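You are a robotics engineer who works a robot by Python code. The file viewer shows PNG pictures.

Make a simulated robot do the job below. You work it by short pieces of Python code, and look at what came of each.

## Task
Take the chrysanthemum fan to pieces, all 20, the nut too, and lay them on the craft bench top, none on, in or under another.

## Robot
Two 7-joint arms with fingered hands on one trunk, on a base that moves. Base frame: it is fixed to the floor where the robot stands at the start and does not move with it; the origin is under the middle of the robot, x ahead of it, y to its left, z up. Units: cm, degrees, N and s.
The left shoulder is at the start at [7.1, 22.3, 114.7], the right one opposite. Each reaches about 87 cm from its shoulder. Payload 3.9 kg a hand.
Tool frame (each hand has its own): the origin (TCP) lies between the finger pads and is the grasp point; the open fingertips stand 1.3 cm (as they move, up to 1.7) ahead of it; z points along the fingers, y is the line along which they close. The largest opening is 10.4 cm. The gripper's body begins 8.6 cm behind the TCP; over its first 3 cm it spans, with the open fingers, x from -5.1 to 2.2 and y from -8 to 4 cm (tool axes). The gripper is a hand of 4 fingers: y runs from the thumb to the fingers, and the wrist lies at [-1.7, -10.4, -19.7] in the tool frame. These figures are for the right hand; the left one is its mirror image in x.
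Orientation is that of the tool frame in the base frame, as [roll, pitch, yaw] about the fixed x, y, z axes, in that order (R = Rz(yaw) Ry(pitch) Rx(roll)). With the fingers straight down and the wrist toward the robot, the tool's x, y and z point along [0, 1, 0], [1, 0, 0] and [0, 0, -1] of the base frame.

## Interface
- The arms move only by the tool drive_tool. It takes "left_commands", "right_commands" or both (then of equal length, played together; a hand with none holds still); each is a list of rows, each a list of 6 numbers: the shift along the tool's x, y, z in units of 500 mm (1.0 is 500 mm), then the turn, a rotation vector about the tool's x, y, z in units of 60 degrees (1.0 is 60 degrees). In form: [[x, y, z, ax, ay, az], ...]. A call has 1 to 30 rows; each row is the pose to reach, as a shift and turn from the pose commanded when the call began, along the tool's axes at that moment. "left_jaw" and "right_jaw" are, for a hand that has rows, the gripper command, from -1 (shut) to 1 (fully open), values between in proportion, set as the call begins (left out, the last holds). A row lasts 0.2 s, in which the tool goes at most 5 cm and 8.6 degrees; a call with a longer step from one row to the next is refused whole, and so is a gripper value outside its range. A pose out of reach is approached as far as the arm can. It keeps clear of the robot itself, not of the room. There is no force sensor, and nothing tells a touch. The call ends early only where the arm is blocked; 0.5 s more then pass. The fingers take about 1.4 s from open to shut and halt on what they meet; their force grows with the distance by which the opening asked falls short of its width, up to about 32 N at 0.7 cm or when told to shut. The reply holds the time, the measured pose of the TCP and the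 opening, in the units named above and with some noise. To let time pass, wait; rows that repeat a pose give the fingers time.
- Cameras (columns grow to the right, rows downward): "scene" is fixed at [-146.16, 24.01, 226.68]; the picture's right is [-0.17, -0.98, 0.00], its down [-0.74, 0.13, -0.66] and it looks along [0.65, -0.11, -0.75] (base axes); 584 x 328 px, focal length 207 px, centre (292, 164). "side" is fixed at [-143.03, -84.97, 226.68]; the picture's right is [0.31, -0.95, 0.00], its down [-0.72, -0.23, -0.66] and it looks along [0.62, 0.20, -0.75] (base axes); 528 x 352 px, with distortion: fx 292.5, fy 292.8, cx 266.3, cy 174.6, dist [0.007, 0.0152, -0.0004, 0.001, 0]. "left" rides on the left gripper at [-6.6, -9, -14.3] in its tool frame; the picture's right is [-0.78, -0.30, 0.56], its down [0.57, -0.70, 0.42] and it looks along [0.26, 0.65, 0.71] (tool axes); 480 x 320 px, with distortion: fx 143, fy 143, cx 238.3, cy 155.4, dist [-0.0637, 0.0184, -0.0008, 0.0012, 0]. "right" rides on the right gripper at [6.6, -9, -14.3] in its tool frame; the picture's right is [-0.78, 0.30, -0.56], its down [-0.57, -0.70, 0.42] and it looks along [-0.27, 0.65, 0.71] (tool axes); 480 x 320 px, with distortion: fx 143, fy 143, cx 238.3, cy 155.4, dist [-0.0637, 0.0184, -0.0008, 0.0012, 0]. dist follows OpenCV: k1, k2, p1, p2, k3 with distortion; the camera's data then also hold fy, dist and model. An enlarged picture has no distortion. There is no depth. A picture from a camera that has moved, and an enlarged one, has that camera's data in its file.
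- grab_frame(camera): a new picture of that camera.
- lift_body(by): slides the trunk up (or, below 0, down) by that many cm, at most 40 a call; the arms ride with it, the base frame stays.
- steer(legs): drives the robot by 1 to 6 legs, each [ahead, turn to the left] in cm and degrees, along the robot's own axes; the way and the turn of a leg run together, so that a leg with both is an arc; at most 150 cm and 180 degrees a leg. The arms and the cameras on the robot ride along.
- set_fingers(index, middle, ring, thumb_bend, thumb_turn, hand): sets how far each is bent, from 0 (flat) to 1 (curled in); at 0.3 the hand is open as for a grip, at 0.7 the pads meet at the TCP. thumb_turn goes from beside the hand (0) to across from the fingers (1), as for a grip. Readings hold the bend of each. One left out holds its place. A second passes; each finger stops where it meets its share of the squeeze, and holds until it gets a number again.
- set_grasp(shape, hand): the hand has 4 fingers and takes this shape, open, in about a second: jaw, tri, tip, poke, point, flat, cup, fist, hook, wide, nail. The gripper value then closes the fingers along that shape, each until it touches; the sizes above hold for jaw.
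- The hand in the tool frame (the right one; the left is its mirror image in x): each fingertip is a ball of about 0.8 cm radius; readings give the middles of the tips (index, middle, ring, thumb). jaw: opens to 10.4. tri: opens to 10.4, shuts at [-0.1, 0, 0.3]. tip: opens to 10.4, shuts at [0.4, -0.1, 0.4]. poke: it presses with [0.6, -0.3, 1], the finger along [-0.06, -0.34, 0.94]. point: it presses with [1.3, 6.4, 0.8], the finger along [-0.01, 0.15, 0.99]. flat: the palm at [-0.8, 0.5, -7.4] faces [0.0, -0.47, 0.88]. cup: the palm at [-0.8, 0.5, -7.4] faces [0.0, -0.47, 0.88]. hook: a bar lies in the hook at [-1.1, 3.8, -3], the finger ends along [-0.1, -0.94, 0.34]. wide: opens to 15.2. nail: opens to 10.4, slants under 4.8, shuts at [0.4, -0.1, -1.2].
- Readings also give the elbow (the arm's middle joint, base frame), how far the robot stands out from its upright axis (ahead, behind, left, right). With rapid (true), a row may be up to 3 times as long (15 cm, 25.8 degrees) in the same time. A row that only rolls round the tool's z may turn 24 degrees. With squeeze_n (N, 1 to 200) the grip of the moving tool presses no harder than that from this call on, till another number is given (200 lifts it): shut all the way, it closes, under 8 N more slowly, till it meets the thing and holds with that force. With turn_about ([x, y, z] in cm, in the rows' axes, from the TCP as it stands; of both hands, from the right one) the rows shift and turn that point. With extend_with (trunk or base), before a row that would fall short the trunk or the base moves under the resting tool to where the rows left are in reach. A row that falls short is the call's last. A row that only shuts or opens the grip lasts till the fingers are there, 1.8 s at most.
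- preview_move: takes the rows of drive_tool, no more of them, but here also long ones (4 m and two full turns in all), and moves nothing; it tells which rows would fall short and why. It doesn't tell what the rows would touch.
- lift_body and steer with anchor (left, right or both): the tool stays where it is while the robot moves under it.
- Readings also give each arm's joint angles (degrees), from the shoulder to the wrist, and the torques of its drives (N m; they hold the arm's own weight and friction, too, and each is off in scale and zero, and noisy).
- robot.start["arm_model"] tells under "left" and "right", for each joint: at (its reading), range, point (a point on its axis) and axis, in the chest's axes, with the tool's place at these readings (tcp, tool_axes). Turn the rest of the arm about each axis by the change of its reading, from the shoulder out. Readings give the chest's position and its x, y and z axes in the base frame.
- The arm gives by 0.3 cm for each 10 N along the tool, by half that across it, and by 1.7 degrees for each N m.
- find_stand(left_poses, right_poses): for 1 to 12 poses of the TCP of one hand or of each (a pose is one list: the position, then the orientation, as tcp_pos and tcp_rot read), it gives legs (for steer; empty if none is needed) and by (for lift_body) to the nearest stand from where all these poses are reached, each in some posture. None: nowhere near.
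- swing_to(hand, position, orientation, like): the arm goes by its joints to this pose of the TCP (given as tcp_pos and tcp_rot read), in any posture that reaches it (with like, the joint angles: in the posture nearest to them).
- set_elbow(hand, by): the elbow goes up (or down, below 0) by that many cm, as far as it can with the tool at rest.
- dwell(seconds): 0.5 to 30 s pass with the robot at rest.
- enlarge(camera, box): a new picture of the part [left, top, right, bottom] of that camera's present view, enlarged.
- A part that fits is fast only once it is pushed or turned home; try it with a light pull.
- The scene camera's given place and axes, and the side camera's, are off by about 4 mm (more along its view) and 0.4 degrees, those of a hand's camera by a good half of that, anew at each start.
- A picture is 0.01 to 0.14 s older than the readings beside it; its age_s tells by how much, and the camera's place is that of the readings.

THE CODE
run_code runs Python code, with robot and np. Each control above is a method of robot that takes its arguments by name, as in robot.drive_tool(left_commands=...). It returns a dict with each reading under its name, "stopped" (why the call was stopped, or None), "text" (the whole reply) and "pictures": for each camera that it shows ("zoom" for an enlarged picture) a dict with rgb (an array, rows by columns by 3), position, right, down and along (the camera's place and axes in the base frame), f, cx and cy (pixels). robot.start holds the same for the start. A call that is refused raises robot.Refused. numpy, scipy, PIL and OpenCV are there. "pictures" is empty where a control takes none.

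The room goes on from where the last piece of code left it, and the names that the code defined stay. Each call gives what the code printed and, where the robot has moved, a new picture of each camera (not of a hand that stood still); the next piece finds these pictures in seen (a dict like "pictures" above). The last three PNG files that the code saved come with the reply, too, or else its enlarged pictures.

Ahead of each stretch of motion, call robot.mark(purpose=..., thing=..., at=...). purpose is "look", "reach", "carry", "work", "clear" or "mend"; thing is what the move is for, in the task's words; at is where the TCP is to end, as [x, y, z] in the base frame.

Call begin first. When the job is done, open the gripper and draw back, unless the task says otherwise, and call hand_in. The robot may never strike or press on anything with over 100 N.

Request:
begin()

```text
The code runs in /workdir/runs/start0.
clock: 0.0
left_tcp_pos: [44.91, 44.19, 113.48]
left_tcp_rot: [-180.0, -0.1, 90.0]
left_gripper_width: 10.4
left_shape: jaw
left_bend: [0.3, 0.3, 0.3, 0.3, 0.98]
left_fingertips: [[-1.2, 5.93, 0.3], [1.1, 5.94, 0.4], [3.53, 6.04, -0.02], [-0.05, -5.94, 0.1]]
left_joint angles: [3.4, 72.1, 38.1, 123.4, 78.5, -100.7, 22.5]
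left_joint torques: [6.76, 9.74, 9.21, -0.76, -0.89, 0.54, -0.07]
left_elbow: [10.31, 50.46, 107.49]
right_tcp_pos: [50.67, -1.9, 106.89]
right_tcp_rot: [180.0, 0.1, 90.0]
right_gripper_width: 10.36
right_shape: jaw
right_bend: [0.3, 0.3, 0.3, 0.3, 0.98]
right_fingertips: [[1.22, 5.87, 0.22], [-1.12, 5.98, 0.41], [-3.51, 5.97, 0.06], [-0.05, -5.99, 0.12]]
right_joint angles: [83.9, 54.0, -53.8, 109.9, -113.8, 94.1, -110.8]
right_joint torques: [17.88, 5.06, 6.57, -2.54, 0.02, -0.31, 0.18]
right_elbow: [33.82, -36.62, 120.21]
trunk travel left (down, up): [-60.0, 34.0]
robot x, y, heading: [-0.07, -0.12, 0.2]
stands out: [58.2, 23.5, 57.5, 43.6]
chest position: [-0.07, -0.1, 114.73]
chest axes: [[1.0, 0.0, -0.0002], [0.0, 1.0, -0.0001], [0.0002, 0.0001, 1.0]]
at 0 s; pictures: scene, right, left, side
```

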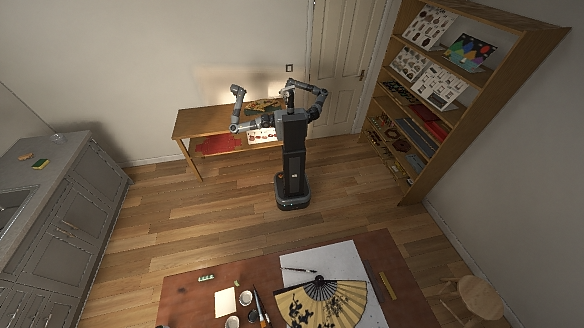

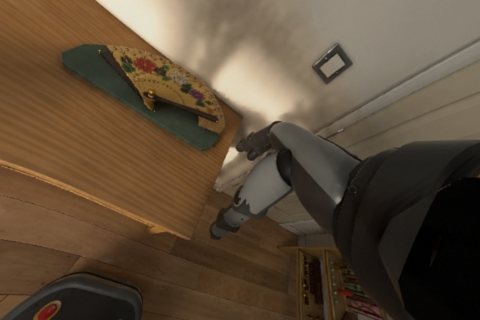

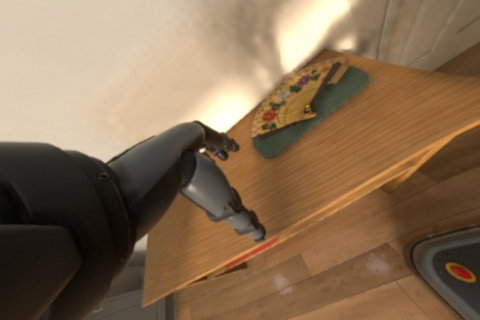

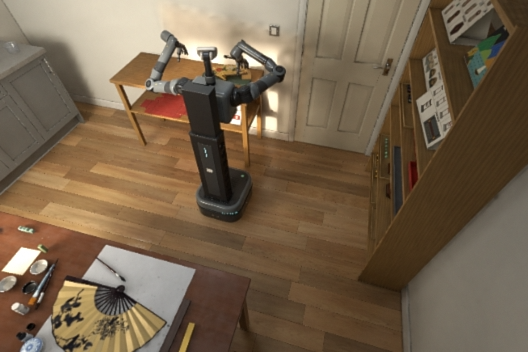

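```python
import numpy as np, cv2
from PIL import Image
print(robot.start.keys())
for k,v in robot.start['pictures'].items():
    print(k,{a:(b if a!='rgb' else b.shape) for a,b in v.items()})
print(robot.start['arm_model'])
r=robot.enlarge(camera='right',box=[50,20,250,170])
Image.fromarray(r['pictures']['zoom']['rgb']).save('a.png')
print({a:(b if a!='rgb' else b.shape) for a,b in r['pictures']['zoom'].items()})
r=robot.enlarge(camera='left',box=[235,40,385,170])
Image.fromarray(r['pictures']['zoom']['rgb']).save('b.png')
r=robot.enlarge(camera='scene',box=[160,70,340,190])
Image.fromarray(r['pictures']['zoom']['rgb']).save('c.png')
```

```text
dict_keys(['stopped', 'text', 'clock', 'left_tcp_pos', 'left_tcp_rot', 'left_gripper_width', 'left_shape', 'left_bend', 'left_fingertips', 'left_joint angles', 'left_joint torques', 'left_elbow', 'right_tcp_pos', 'right_tcp_rot', 'right_gripper_width', 'right_shape', 'right_bend', 'right_fingertips', 'right_joint angles', 'right_joint torques', 'right_elbow', 'trunk travel left (down, up)', 'robot x, y, heading', 'stands out', 'chest position', 'chest axes', 'pictures', 'arm_model'])
scene {'position': array([-146.16,   24.01,  226.68]), 'right': array([-0.1727, -0.985 ,  0.    ]), 'down': array([-0.7368,  0.1292, -0.6637]), 'along': array([ 0.6537, -0.1146, -0.748 ]), 'f': 207.4, 'cx': 292.0, 'cy': 164.0, 'age_s': 0.078, 'rgb': (328, 584, 3)}
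right {'position': array([ 41.5 ,   4.67, 121.17]), 'right': array([ 0.2973, -0.7754,  0.5571]), 'down': array([-0.7003, -0.5737, -0.4247]), 'along': array([ 0.649 , -0.2639, -0.7136]), 'f': 143.0, 'cx': 238.3, 'cy': 155.4, 'fy': 143.0, 'dist': array([-0.0637,  0.0184, -0.0008,  0.0012,  0.    ]), 'model': 'radial', 'age_s': 0.021, 'rgb': (320, 480, 3)}
left {'position': array([ 35.95,  37.53, 127.9 ]), 'right': array([-0.2976, -0.7751, -0.5574]), 'down': array([-0.7012,  0.5737, -0.4233]), 'along': array([ 0.6478,  0.2649, -0.7143]), 'f': 143.0, 'cx': 238.3, 'cy': 155.4, 'fy': 143.0, 'dist': array([-0.0637,  0.0184, -0.0008,  0.0012,  0.    ]), 'model': 'radial', 'age_s': 0.052, 'rgb': (320, 480, 3)}
side {'position': array([-143.03,  -84.97,  226.68]), 'right': array([ 0.3098, -0.9508,  0.    ]), 'down': array([-0.7176, -0.2338, -0.6561]), 'along': array([ 0.6238,  0.2033, -0.7547]), 'f': 292.5, 'cx': 266.3, 'cy': 174.6, 'fy': 292.8, 'dist': array([ 0.007 ,  0.0152, -0.0004,  0.001 ,  0.    ]), 'model': 'radial', 'age_s': 0.076, 'rgb': (352, 528, 3)}
{'left': {'at': [3.37, 72.06, 38.07, 123.41, 78.54, -100.75, 22.53], 'range': [[-66.0, 170.0], [-23.0, 147.0], [-147.0, 147.0], [2.0, 144.0], [-164.0, 164.0], [-115.0, 115.0], [-172.0, 172.0]], 'point': [[6.98, 15.34, 0.01], [7.1, 22.29, 0.01], [7.4, 30.54, -2.65], [10.33, 50.32, -6.98], [18.34, 48.87, 0.87], [34.42, 45.83, 18.4], [37.73, 45.83, 14.0]], 'axis': [[0.0, -0.9553, -0.2956], [0.9983, -0.0174, 0.0563], [-0.0339, -0.9511, 0.3069], [0.6535, -0.2534, -0.7132], [-0.6125, 0.3765, -0.6951], [-0.3059, -0.9237, -0.2307], [-0.6019, -0.0001, 0.7986]], 'slides': [False, False, False, False, False, False, False], 'tcp': [44.86, 44.15, -1.26], 'tool_axes': [[0.0, 1.0, 0.0001], [1.0, 0.0, 0.0001], [0.0001, 0.0001, -1.0]]}, 'right':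 {'at': [83.93, 53.99, -53.81, 109.92, -113.79, 94.06, -110.75], 'range': [[-66.0, 170.0], [-23.0, 147.0], [-147.0, 147.0], [2.0, 144.0], [-164.0, 164.0], [-115.0, 115.0], [-172.0, 172.0]], 'point': [[6.98, -15.37, 0.01], [9.02, -21.78, 1.76], [15.93, -26.96, 2.59], [33.67, -36.74, 5.5], [39.06, -27.45, 9.03], [40.01, -3.65, 11.81], [43.32, -3.65, 7.41]], 'axis': [[0.0, -0.9554, 0.2954], [-0.1057, -0.2937, -0.95], [0.7962, -0.5974, 0.0962], [-0.2665, -0.2035, 0.9421], [0.2395, 0.9328, 0.2693], [-0.7467, 0.3543, -0.563], [0.602, 0.0, -0.7985]], 'slides': [False, False, False, False, False, False, False], 'tcp': [50.46, -1.97, -7.85], 'tool_axes': [[-0.0001, 1.0, -0.0001], [1.0, 0.0001, 0.0002], [0.0002, -0.0001, -1.0]]}}
{'position': array([ 41.5 ,   4.67, 121.17]), 'right': array([ 0.2973, -0.7754,  0.5571]), 'down': array([-0.7003, -0.5737, -0.4247]), 'along': array([ 0.649 , -0.2639, -0.7136]), 'f': 288.6, 'cx': 429.7, 'cy': 288.1, 'age_s': 0.021, 'rgb': (320, 480, 3)}
at 0 s; pictures: a.png, b.png, c.png
```

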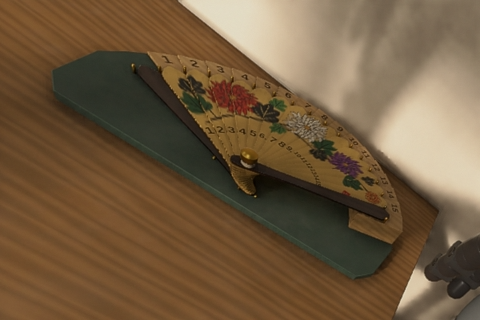

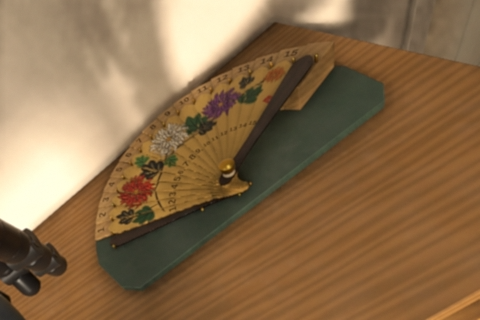

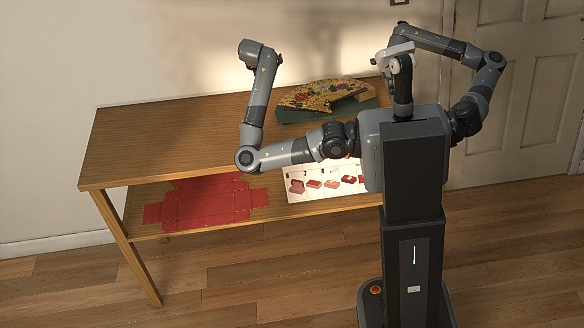

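```python
def zoom(cam,box,name=None,scale=2):
    r=robot.enlarge(camera=cam,box=box)
    p=r['pictures']['zoom']
    if name:
        im=Image.fromarray(p['rgb'])
        im=im.resize((im.width*scale,im.height*scale),Image.LANCZOS)
        im.save(name)
    return p
z1=zoom('right',[115,70,195,123],'a.png')
z2=zoom('left',[270,85,350,138],'b.png')
z3=zoom('scene',[235,88,295,122],'c.png')
```

```text
at 0 s; pictures: a.png, b.png, c.png
```

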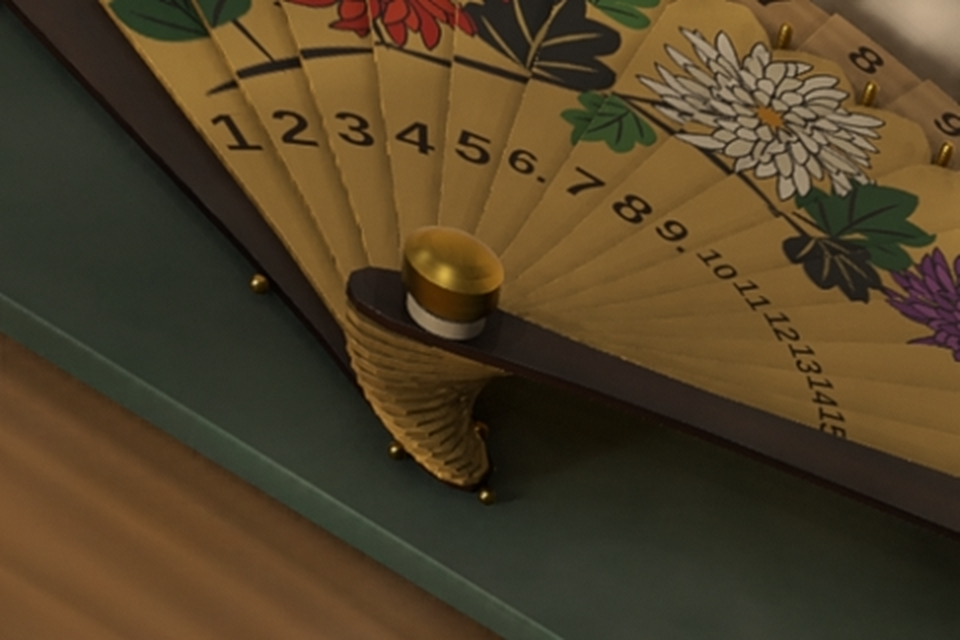

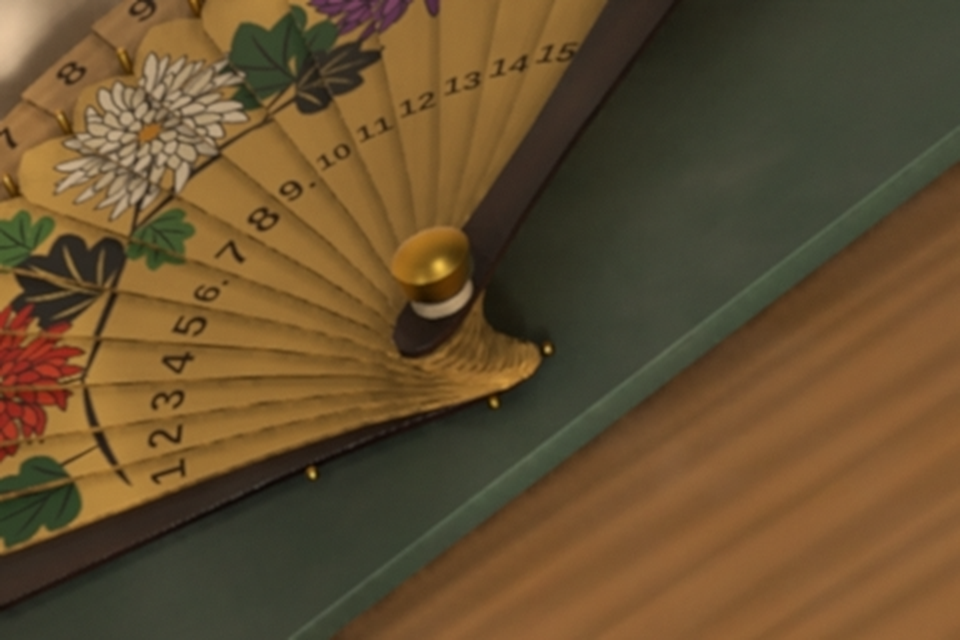

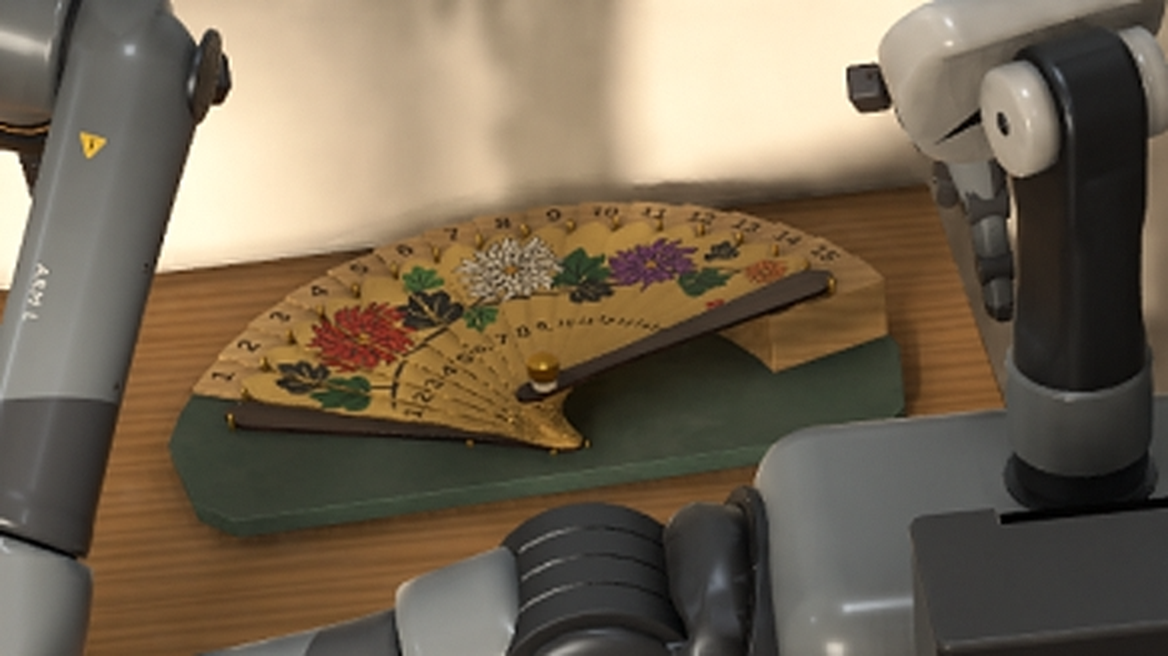

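```python
z4=zoom('right',[165,85,245,138],'a.png')
z5=zoom('right',[75,35,155,88],'b.png')
z6=zoom('left',[300,45,380,98],'c.png')
```

```text
at 0 s; pictures: a.png, b.png, c.png
```

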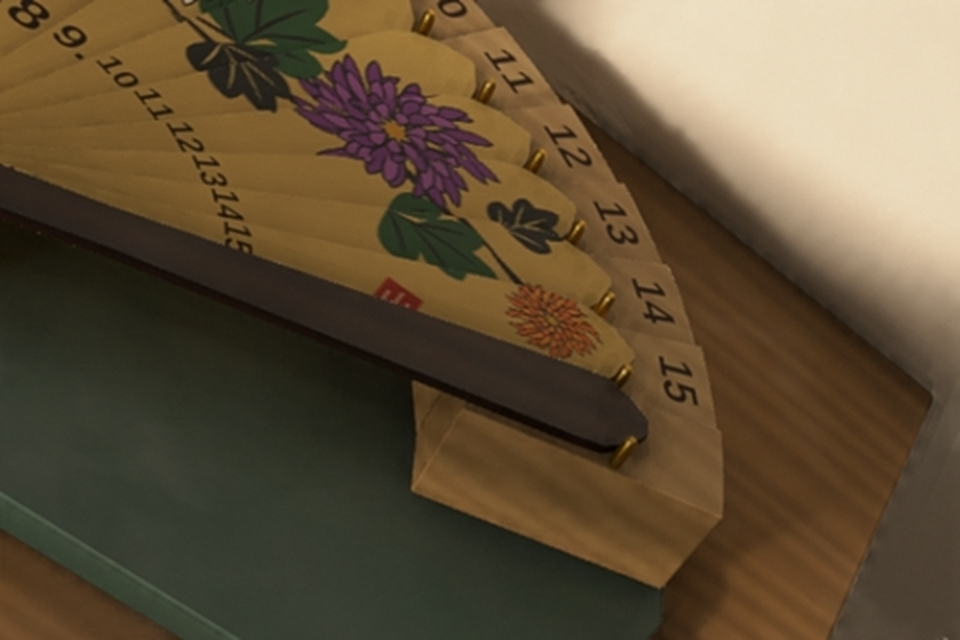

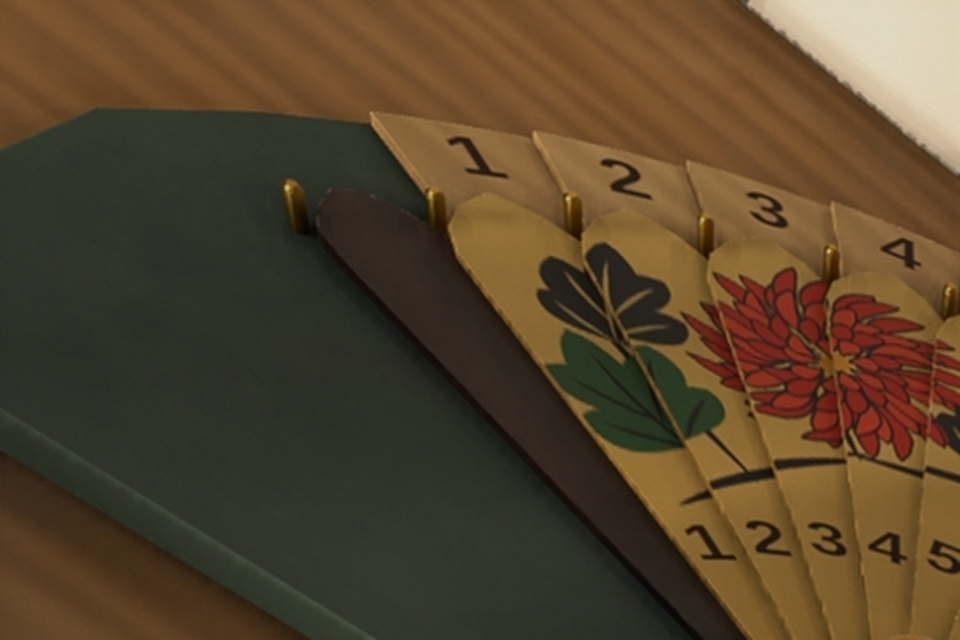

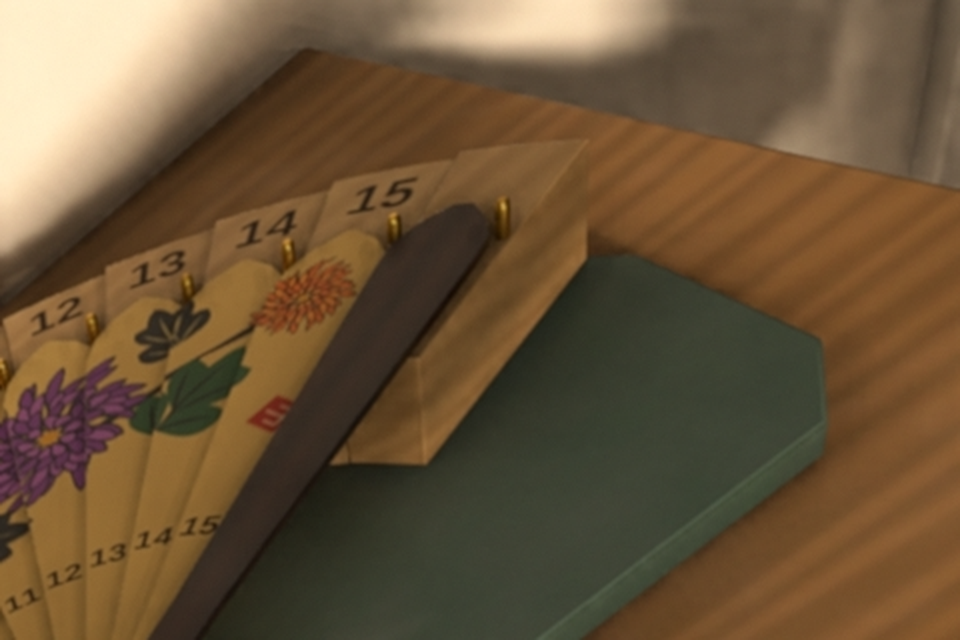

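```python
z7=zoom('left',[240,100,320,153],'a.png')
z8=zoom('side',[100,35,280,155],'b.png')
z9=zoom('side',[205,55,265,95],'c.png')
```

```text
at 0 s; pictures: a.png, b.png, c.png
```

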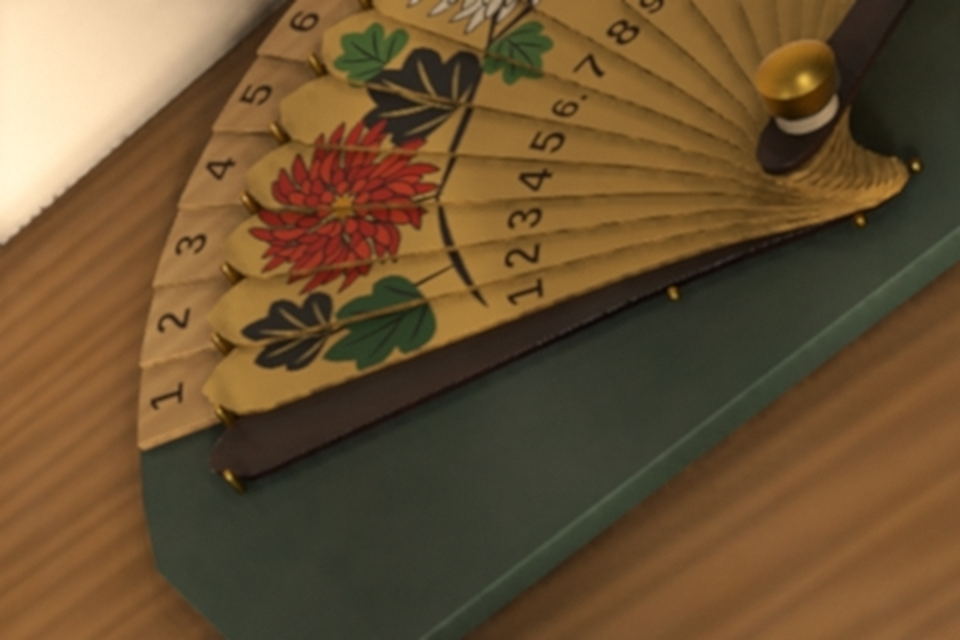

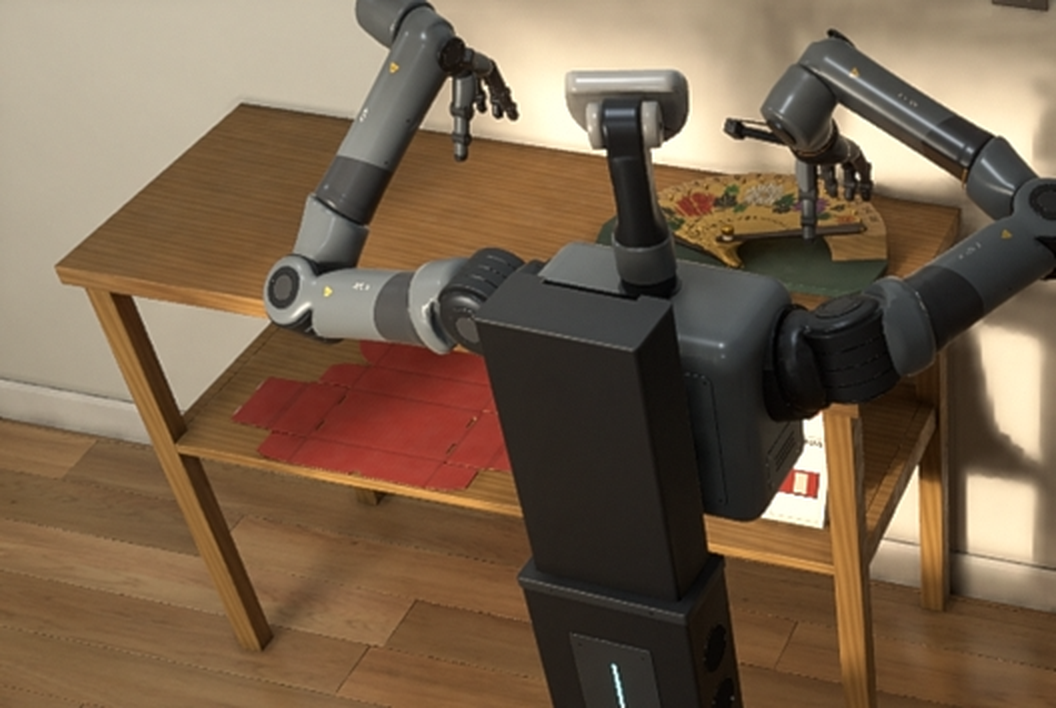

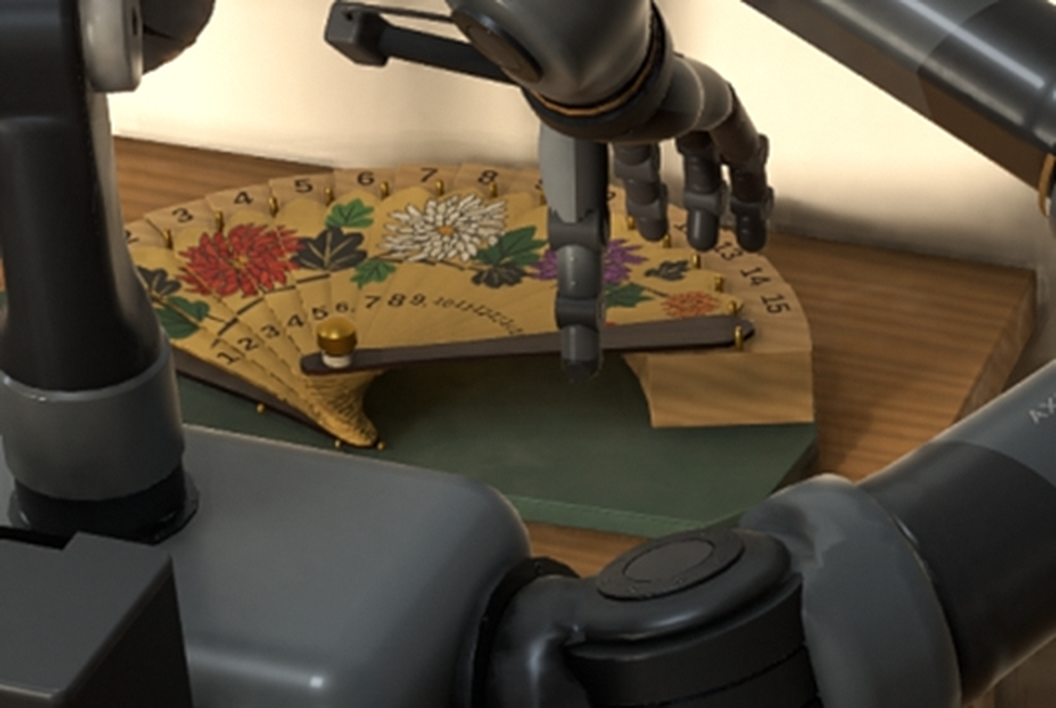

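```python
def ray(p,u,v,s=2):
    u=(u+0.5)/s-0.5+0.5; v=(v+0.5)/s-0.5+0.5
    x=(u-p['cx'])/p['f']; y=(v-p['cy'])/p.get('fy',p['f'])
    if 'dist' in p and p['dist'] is not None:
        K=np.array([[p['f'],0,p['cx']],[0,p.get('fy',p['f']),p['cy']],[0,0,1]])
        x,y=cv2.undistortPoints(np.array([[[u,v]]],float),K,np.array(p['dist']))[0,0]
    d=np.array(p['right'])*x+np.array(p['down'])*y+np.array(p['along'])
    return np.array(p['position'],float),d/np.linalg.norm(d)
def tri(*rays):
    A=np.zeros((3,3));b=np.zeros(3)
    for o,d in rays:
        M=np.eye(3)-np.outer(d,d);A+=M;b+=M@o
    X=np.linalg.solve(A,b)
    return X.round(2),[round(float(np.linalg.norm(np.cross(X-o,d))),2) for o,d in rays]
def onz(r,z):
    o,d=r; return (o+d*(z-o[2])/d[2]).round(2)
def proj(p,X,s=2):
    q=np.array(X,float)-p['position']
    x=q@p['right']/(q@p['along']); y=q@p['down']/(q@p['along'])
    if 'dist' in p and p['dist'] is not None:
        k1,k2,p1,p2,k3=p['dist']; r2=x*x+y*y
        f=1+k1*r2+k2*r2*r2
        x,y=x*f+2*p1*x*y+p2*(r2+2*x*x), y*f+p1*(r2+2*y*y)+2*p2*x*y
    return np.array([(x*p['f']+p['cx'])*s-0.5,(y*p.get('fy',p['f'])+p['cy'])*s-0.5])
print('nut top',tri(ray(z1,455,256),ray(z2,432,256)))
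print('washer',tri(ray(z1,447,312),ray(z2,442,297)))
print('ballA',tri(ray(z1,487,495),ray(z2,547,348)))
print('ballB',tri(ray(z1,396,450),ray(z2,493,402)))
print('ballC',tri(ray(z1,259,284),ray(z2,311,472)))
print('pin16 top',tri(ray(z4,632,442),ray(z6,503,200)))
print('pin16 base',tri(ray(z4,616,463),ray(z6,503,235)))
print('pin15 top',tri(ray(z4,627,369),ray(z6,395,216)))
print('pin14 top',tri(ray(z4,610,296),ray(z6,288,241)))
print('pin13 top',tri(ray(z4,581,224),ray(z6,186,277)))
print('pin12 top',tri(ray(z4,541,153),ray(z6,92,316)))
print('pin0 top',tri(ray(z5,291,184),ray(z7,227,473)))
print('pin0 base',tri(ray(z5,301,229),ray(z7,240,487)))
print('pin1 top',tri(ray(z5,434,192),ray(z7,220,410)))
print('pin2 top',tri(ray(z5,572,197),ray(z7,215,338)))
print('pin3 top',tri(ray(z5,706,217),ray(z7,225,266)))
print('bench corner',tri(ray(z4,932,396),ray(z6,305,47)))
print('rest corner top',tri(ray(z4,722,517),ray(z6,587,140)))
print('rest corner bot',tri(ray(z4,660,588),ray(z6,587,260)))
print('rest inner bot',tri(ray(z4,412,487),ray(z6,427,463)))
print('step1 corner',tri(ray(z5,371,113),ray(z7,139,449)))
print('guard tip',tri(ray(z4,647,432),ray(z6,474,205)))
print('guard0 tip',tri(ray(z5,328,192),ray(z7,211,462)))
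print('guard butt',tri(ray(z1,350,280),ray(z2,403,347)))
```

```text
nut top (array([70.85, 22.79, 89.17]), [0.03, 0.03])
washer (array([70.92, 22.82, 87.34]), [0.0, 0.0])
ballA (array([70.19, 20.67, 83.31]), [0.04, 0.04])
ballB (array([69.71, 22.81, 83.28]), [0.04, 0.04])
ballC (array([71.59, 27.89, 83.27]), [0.08, 0.08])
pin16 top (array([78.1 ,  4.18, 88.39]), [0.07, 0.07])
pin16 base (array([78.15,  4.18, 87.28]), [0.03, 0.03])
pin15 top (array([80.68,  5.5 , 88.22]), [0.08, 0.08])
pin14 top (array([83.16,  7.18, 87.98]), [0.1, 0.1])
pin13 top (array([85.41,  9.21, 87.64]), [0.09, 0.09])
pin12 top (array([87.19, 11.51, 87.44]), [0.1, 0.1])
pin0 top (array([75.79, 42.44, 84.24]), [0.09, 0.09])
pin0 base (array([75.87, 42.44, 83.1 ]), [0.13, 0.13])
pin1 top (array([78.55, 41.48, 84.2 ]), [0.04, 0.04])
pin2 top (array([81.27, 40.19, 84.54]), [0.06, 0.06])
pin3 top (array([83.65, 38.41, 84.87]), [0.05, 0.05])
bench corner (array([98.74, -4.42, 81.98]), [0.15, 0.15])
rest corner top (array([79.16,  0.78, 87.27]), [0.05, 0.05])
rest corner bot (array([79.07,  0.8 , 83.32]), [0.01, 0.01])
rest inner bot (array([76.1 ,  8.38, 83.42]), [0.01, 0.01])
step1 corner (array([80.38, 44.84, 83.28]), [0.03, 0.03])
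guard tip (array([79.5 ,  3.99, 87.74]), [0.01, 0.01])
guard0 tip (array([77.09, 42.78, 83.61]), [0.21, 0.21])
guard butt (array([70.11, 24.57, 87.32]), [0.11, 0.11])
at 0 s; pictures: none, as the robot has not moved
```

```python
zr=zoom('right',[0,0,300,250],'a.png')
zl=zoom('left',[120,30,480,320],'b.png')
zs=zoom('scene',[165,85,305,155],'c.png')
```

```text
at 0 s; pictures: a.png, b.png, c.png
```

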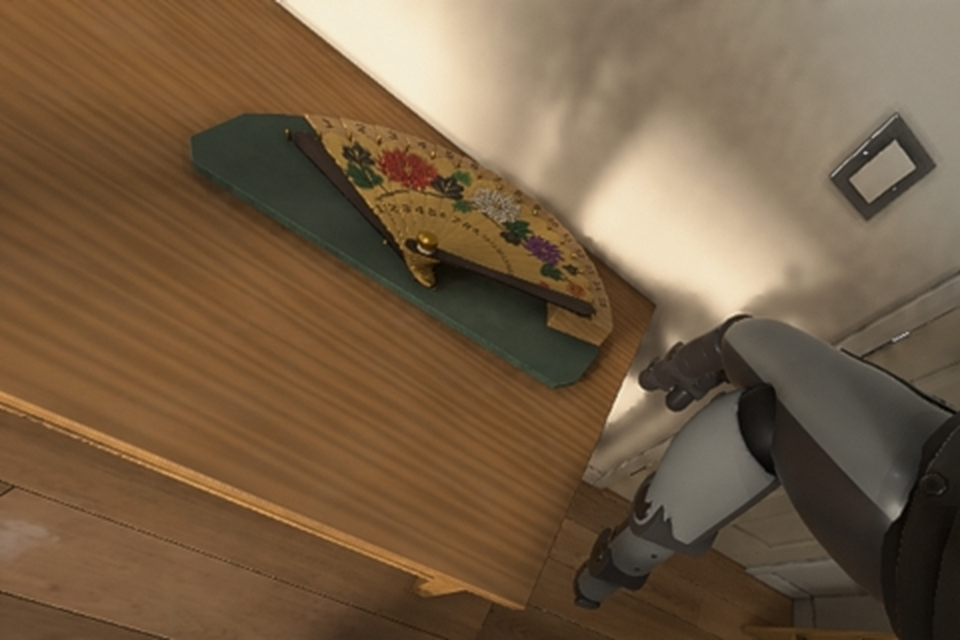

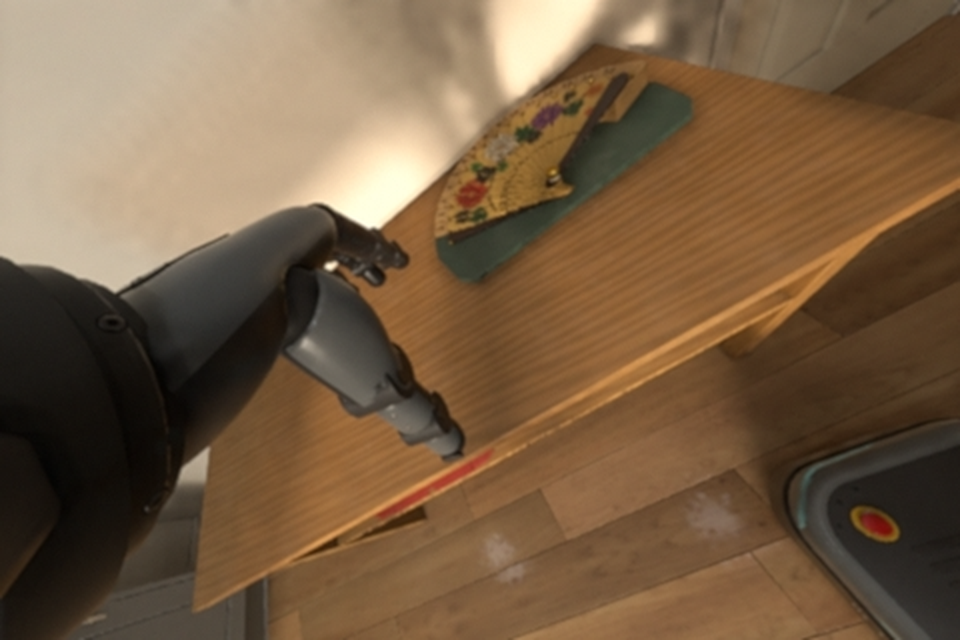

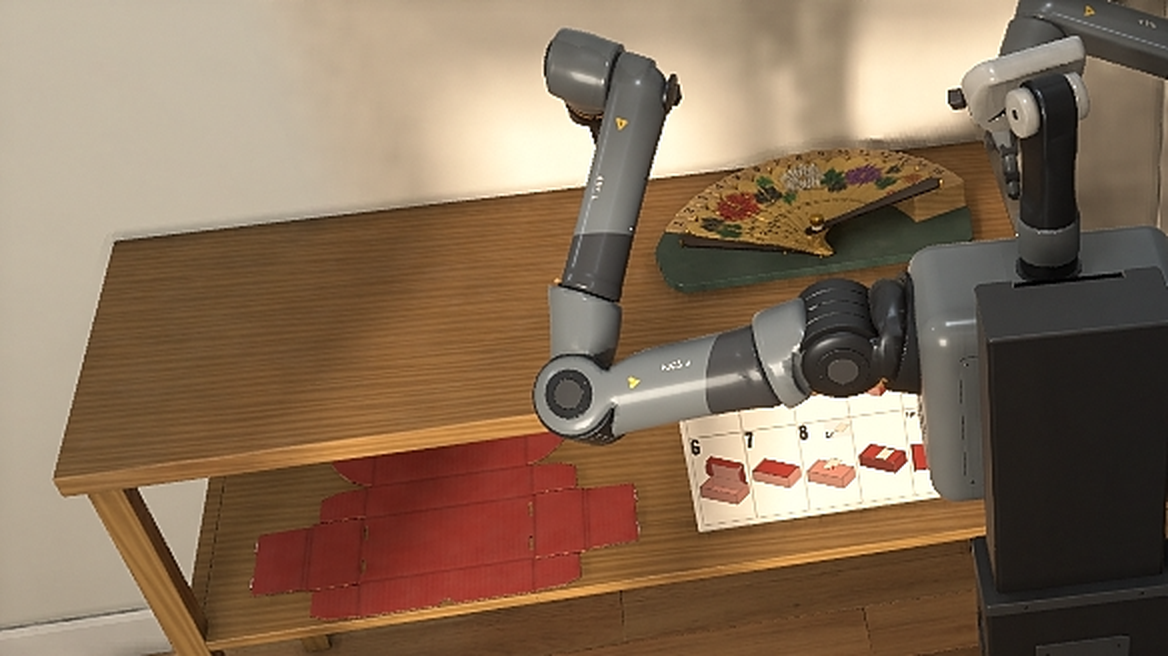

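```python
print('FL',tri(ray(zs,54,479),ray(zl,193,608),ray(z8,55,267)))
print('FL',tri(ray(zs,54,479),ray(z8,55,267)))
print('BL',tri(ray(zs,115,241),ray(z8,241,103)))
for nm,p,uv in [('FR',zr,(524,609)),('BR',zr,(656,305)),('fr edge',zr,(0,393)),('back edge',zr,(275,0)),('FL',zl,(193,608)),('FLs',zs,(54,479)),('BLs',zs,(115,241)),('BRs',zs,(982,141))]:
    print(nm,onz(ray(p,*uv),82))
for nm,p,uv in [('j',zr,(192,137)),('j',zr,(192,160)),('j',zr,(243,114)),('j',zr,(555,384)),('j',zr,(580,376)),('j',zr,(598,350)),('j',z6,(822,343)),('j',z6,(826,420)),('j',z6,(632,255))]:
    print(nm,onz(ray(p,*uv),83.2))
print('jig corner top',tri(ray(z6,826,420),ray(zr,555,384)))
def topview(p,z,x0,x1,y0,y1,res=20,s=1,img=None):
    # image: up = +x, left = +y
    xs=np.arange(x1,x0,-1/res); ys=np.arange(y1,y0,-1/res)
    X,Y=np.meshgrid(xs,ys,indexing='ij')
    P=np.stack([X,Y,np.full_like(X,z)],-1)-p['position']
    w=P@p['along']; x=P@p['right']/w; y=P@p['down']/w
    if 'dist' in p and p['dist'] is not None:
        k1,k2,p1,p2,k3=p['dist']; r2=x*x+y*y
        f=1+k1*r2+k2*r2*r2
        x,y=x*f+2*p1*x*y+p2*(r2+2*x*x), y*f+p1*(r2+2*y*y)+2*p2*x*y
    u=x*p['f']+p['cx']-0.5; v=y*p.get('fy',p['f'])+p['cy']-0.5
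    u[w<=0]=-1e4
    return cv2.remap(p['rgb'],u.astype(np.float32),v.astype(np.float32),cv2.INTER_CUBIC)
def grid(im,x0,x1,y0,y1,res,step=5):
    im=im.copy()
    for x in np.arange(np.ceil(x0/step)*step,x1,step):
        r=int(round((x1-x)*res)); cv2.line(im,(0,r),(12,r),(0,255,255),1); cv2.putText(im,'%g'%x,(14,r+4),0,0.4,(0,255,255),1)
        for y in np.arange(np.ceil(y0/step)*step,y1,step):
            c=int(round((y1-y)*res)); cv2.circle(im,(c,r),1,(0,255,255),-1)
    for y in np.arange(np.ceil(y0/step)*step,y1,step):
        c=int(round((y1-y)*res)); cv2.line(im,(c,0),(c,12),(0,255,255),1); cv2.putText(im,'%g'%y,(c-8,26),0,0.4,(0,255,255),1)
    return im
zz=zoom('right',[50,30,240,160])
Image.fromarray(grid(topview(zz,83.2,60,100,-8,52,18),60,100,-8,52,18)).save('a.png')
zz2=zoom('left',[240,50,380,165])
Image.fromarray(grid(topview(zz2,87.3,60,100,-8,52,18),60,100,-8,52,18)).save('b.png')
```

```text
FL (array([ 39.64, 122.08,  81.93]), [1.72, 0.9, 1.55])
FL (array([ 33.85, 117.76,  86.02]), [0.74, 0.74])
BL (array([ 85.21, 119.46,  86.63]), [0.92, 0.92])
FR [45.58 -6.88 82.  ]
BR [98.63 -4.5  82.  ]
fr edge [43.94 31.29 82.  ]
back edge [95.83 62.94 82.  ]
FL [ 40.51 122.53  82.  ]
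FLs [ 37.77 120.03  82.  ]
BLs [ 91.04 122.07  82.  ]
BRs [96.15 -6.25 82.  ]
j [68.25 44.6  83.2 ]
j [66.06 42.36 83.2 ]
j [74.55 46.09 83.2 ]
j [68.71  2.82 83.2 ]
j [72.23  0.65 83.2 ]
j [78.32  0.46 83.2 ]
j [71.01  0.77 83.2 ]
j [68.73  2.7  83.2 ]
j [78.19  0.11 83.2 ]
jig corner top (array([68.6 ,  2.82, 83.36]), [0.01, 0.01])
at 0 s; pictures: a.png, b.png
```

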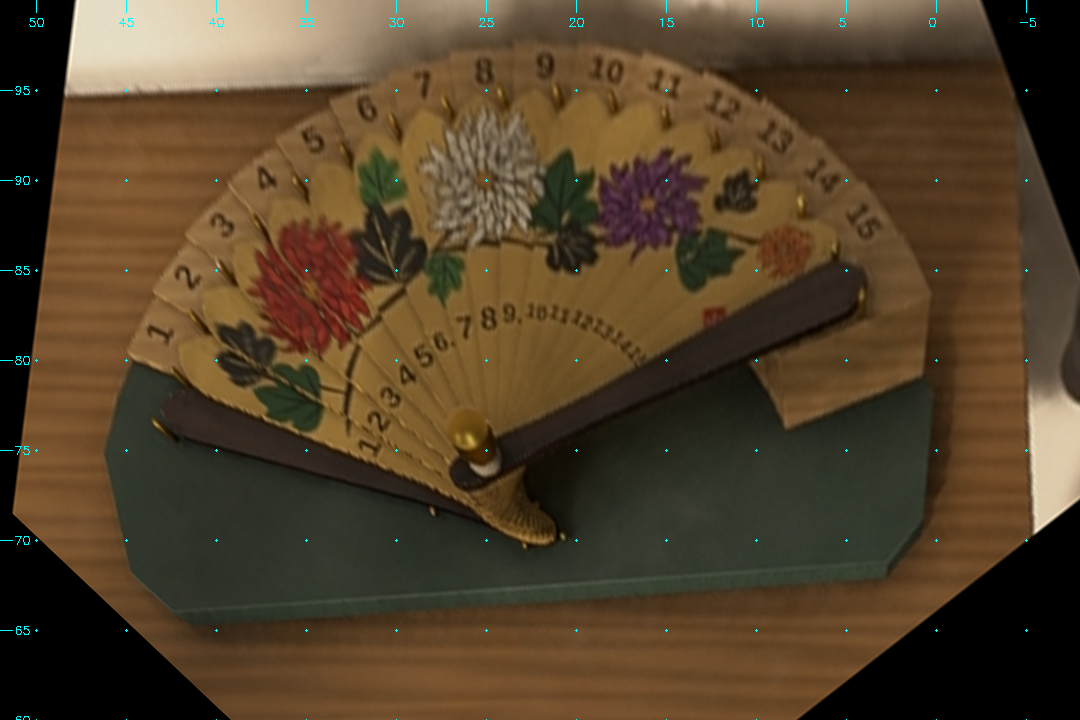

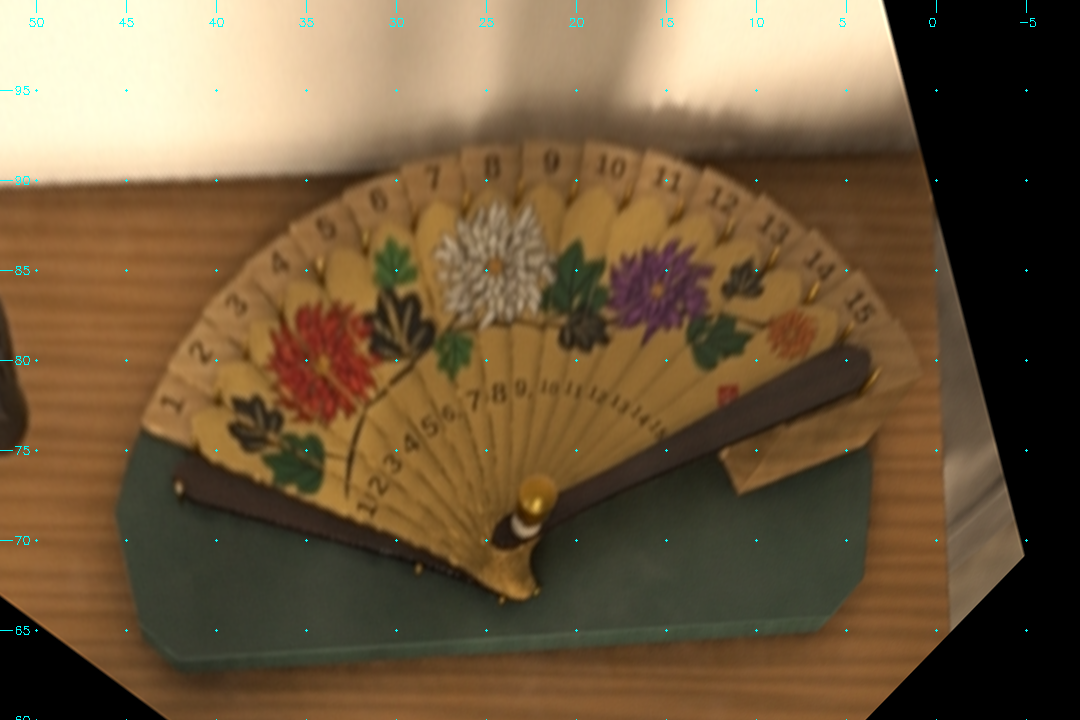

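```python
za=zoom('right',[0,200,240,320],'a.png')
zb=zoom('left',[360,130,480,300],'b.png')
zc=zoom('side',[170,110,290,230],'c.png')
from scipy.spatial.transform import Rotation as Rot
AM=robot.start['arm_model']
def fk(hand,q):
    m=AM[hand]; T=np.eye(4); pts=[]; axs=[]
    for i in range(7):
        p=np.array(m['point'][i]); a=np.array(m['axis'][i]); a=a/np.linalg.norm(a)
        pts.append(T[:3,:3]@p+T[:3,3]); axs.append(T[:3,:3]@a)
        R=Rot.from_rotvec(a*np.radians(q[i]-m['at'][i])).as_matrix()
        Ti=np.eye(4); Ti[:3,:3]=R; Ti[:3,3]=p-R@p
        T=T@Ti
    return T[:3,:3]@np.array(m['tcp'])+T[:3,3], T[:3,:3]@np.array(m['tool_axes']).T, np.array(pts), np.array(axs)
print(fk('left',robot.start['left_joint angles'])[:2])
```

```text
(array([44.88000123, 44.16573987, -1.1944416 ]), array([[-3.66067298e-05,  9.99997725e-01,  2.13498308e-03],
       [ 9.99999353e-01,  3.41799291e-05,  1.14139297e-03],
       [ 1.14131741e-03,  2.13502347e-03, -9.99997080e-01]]))
at 0 s; pictures: a.png, b.png, c.png
```

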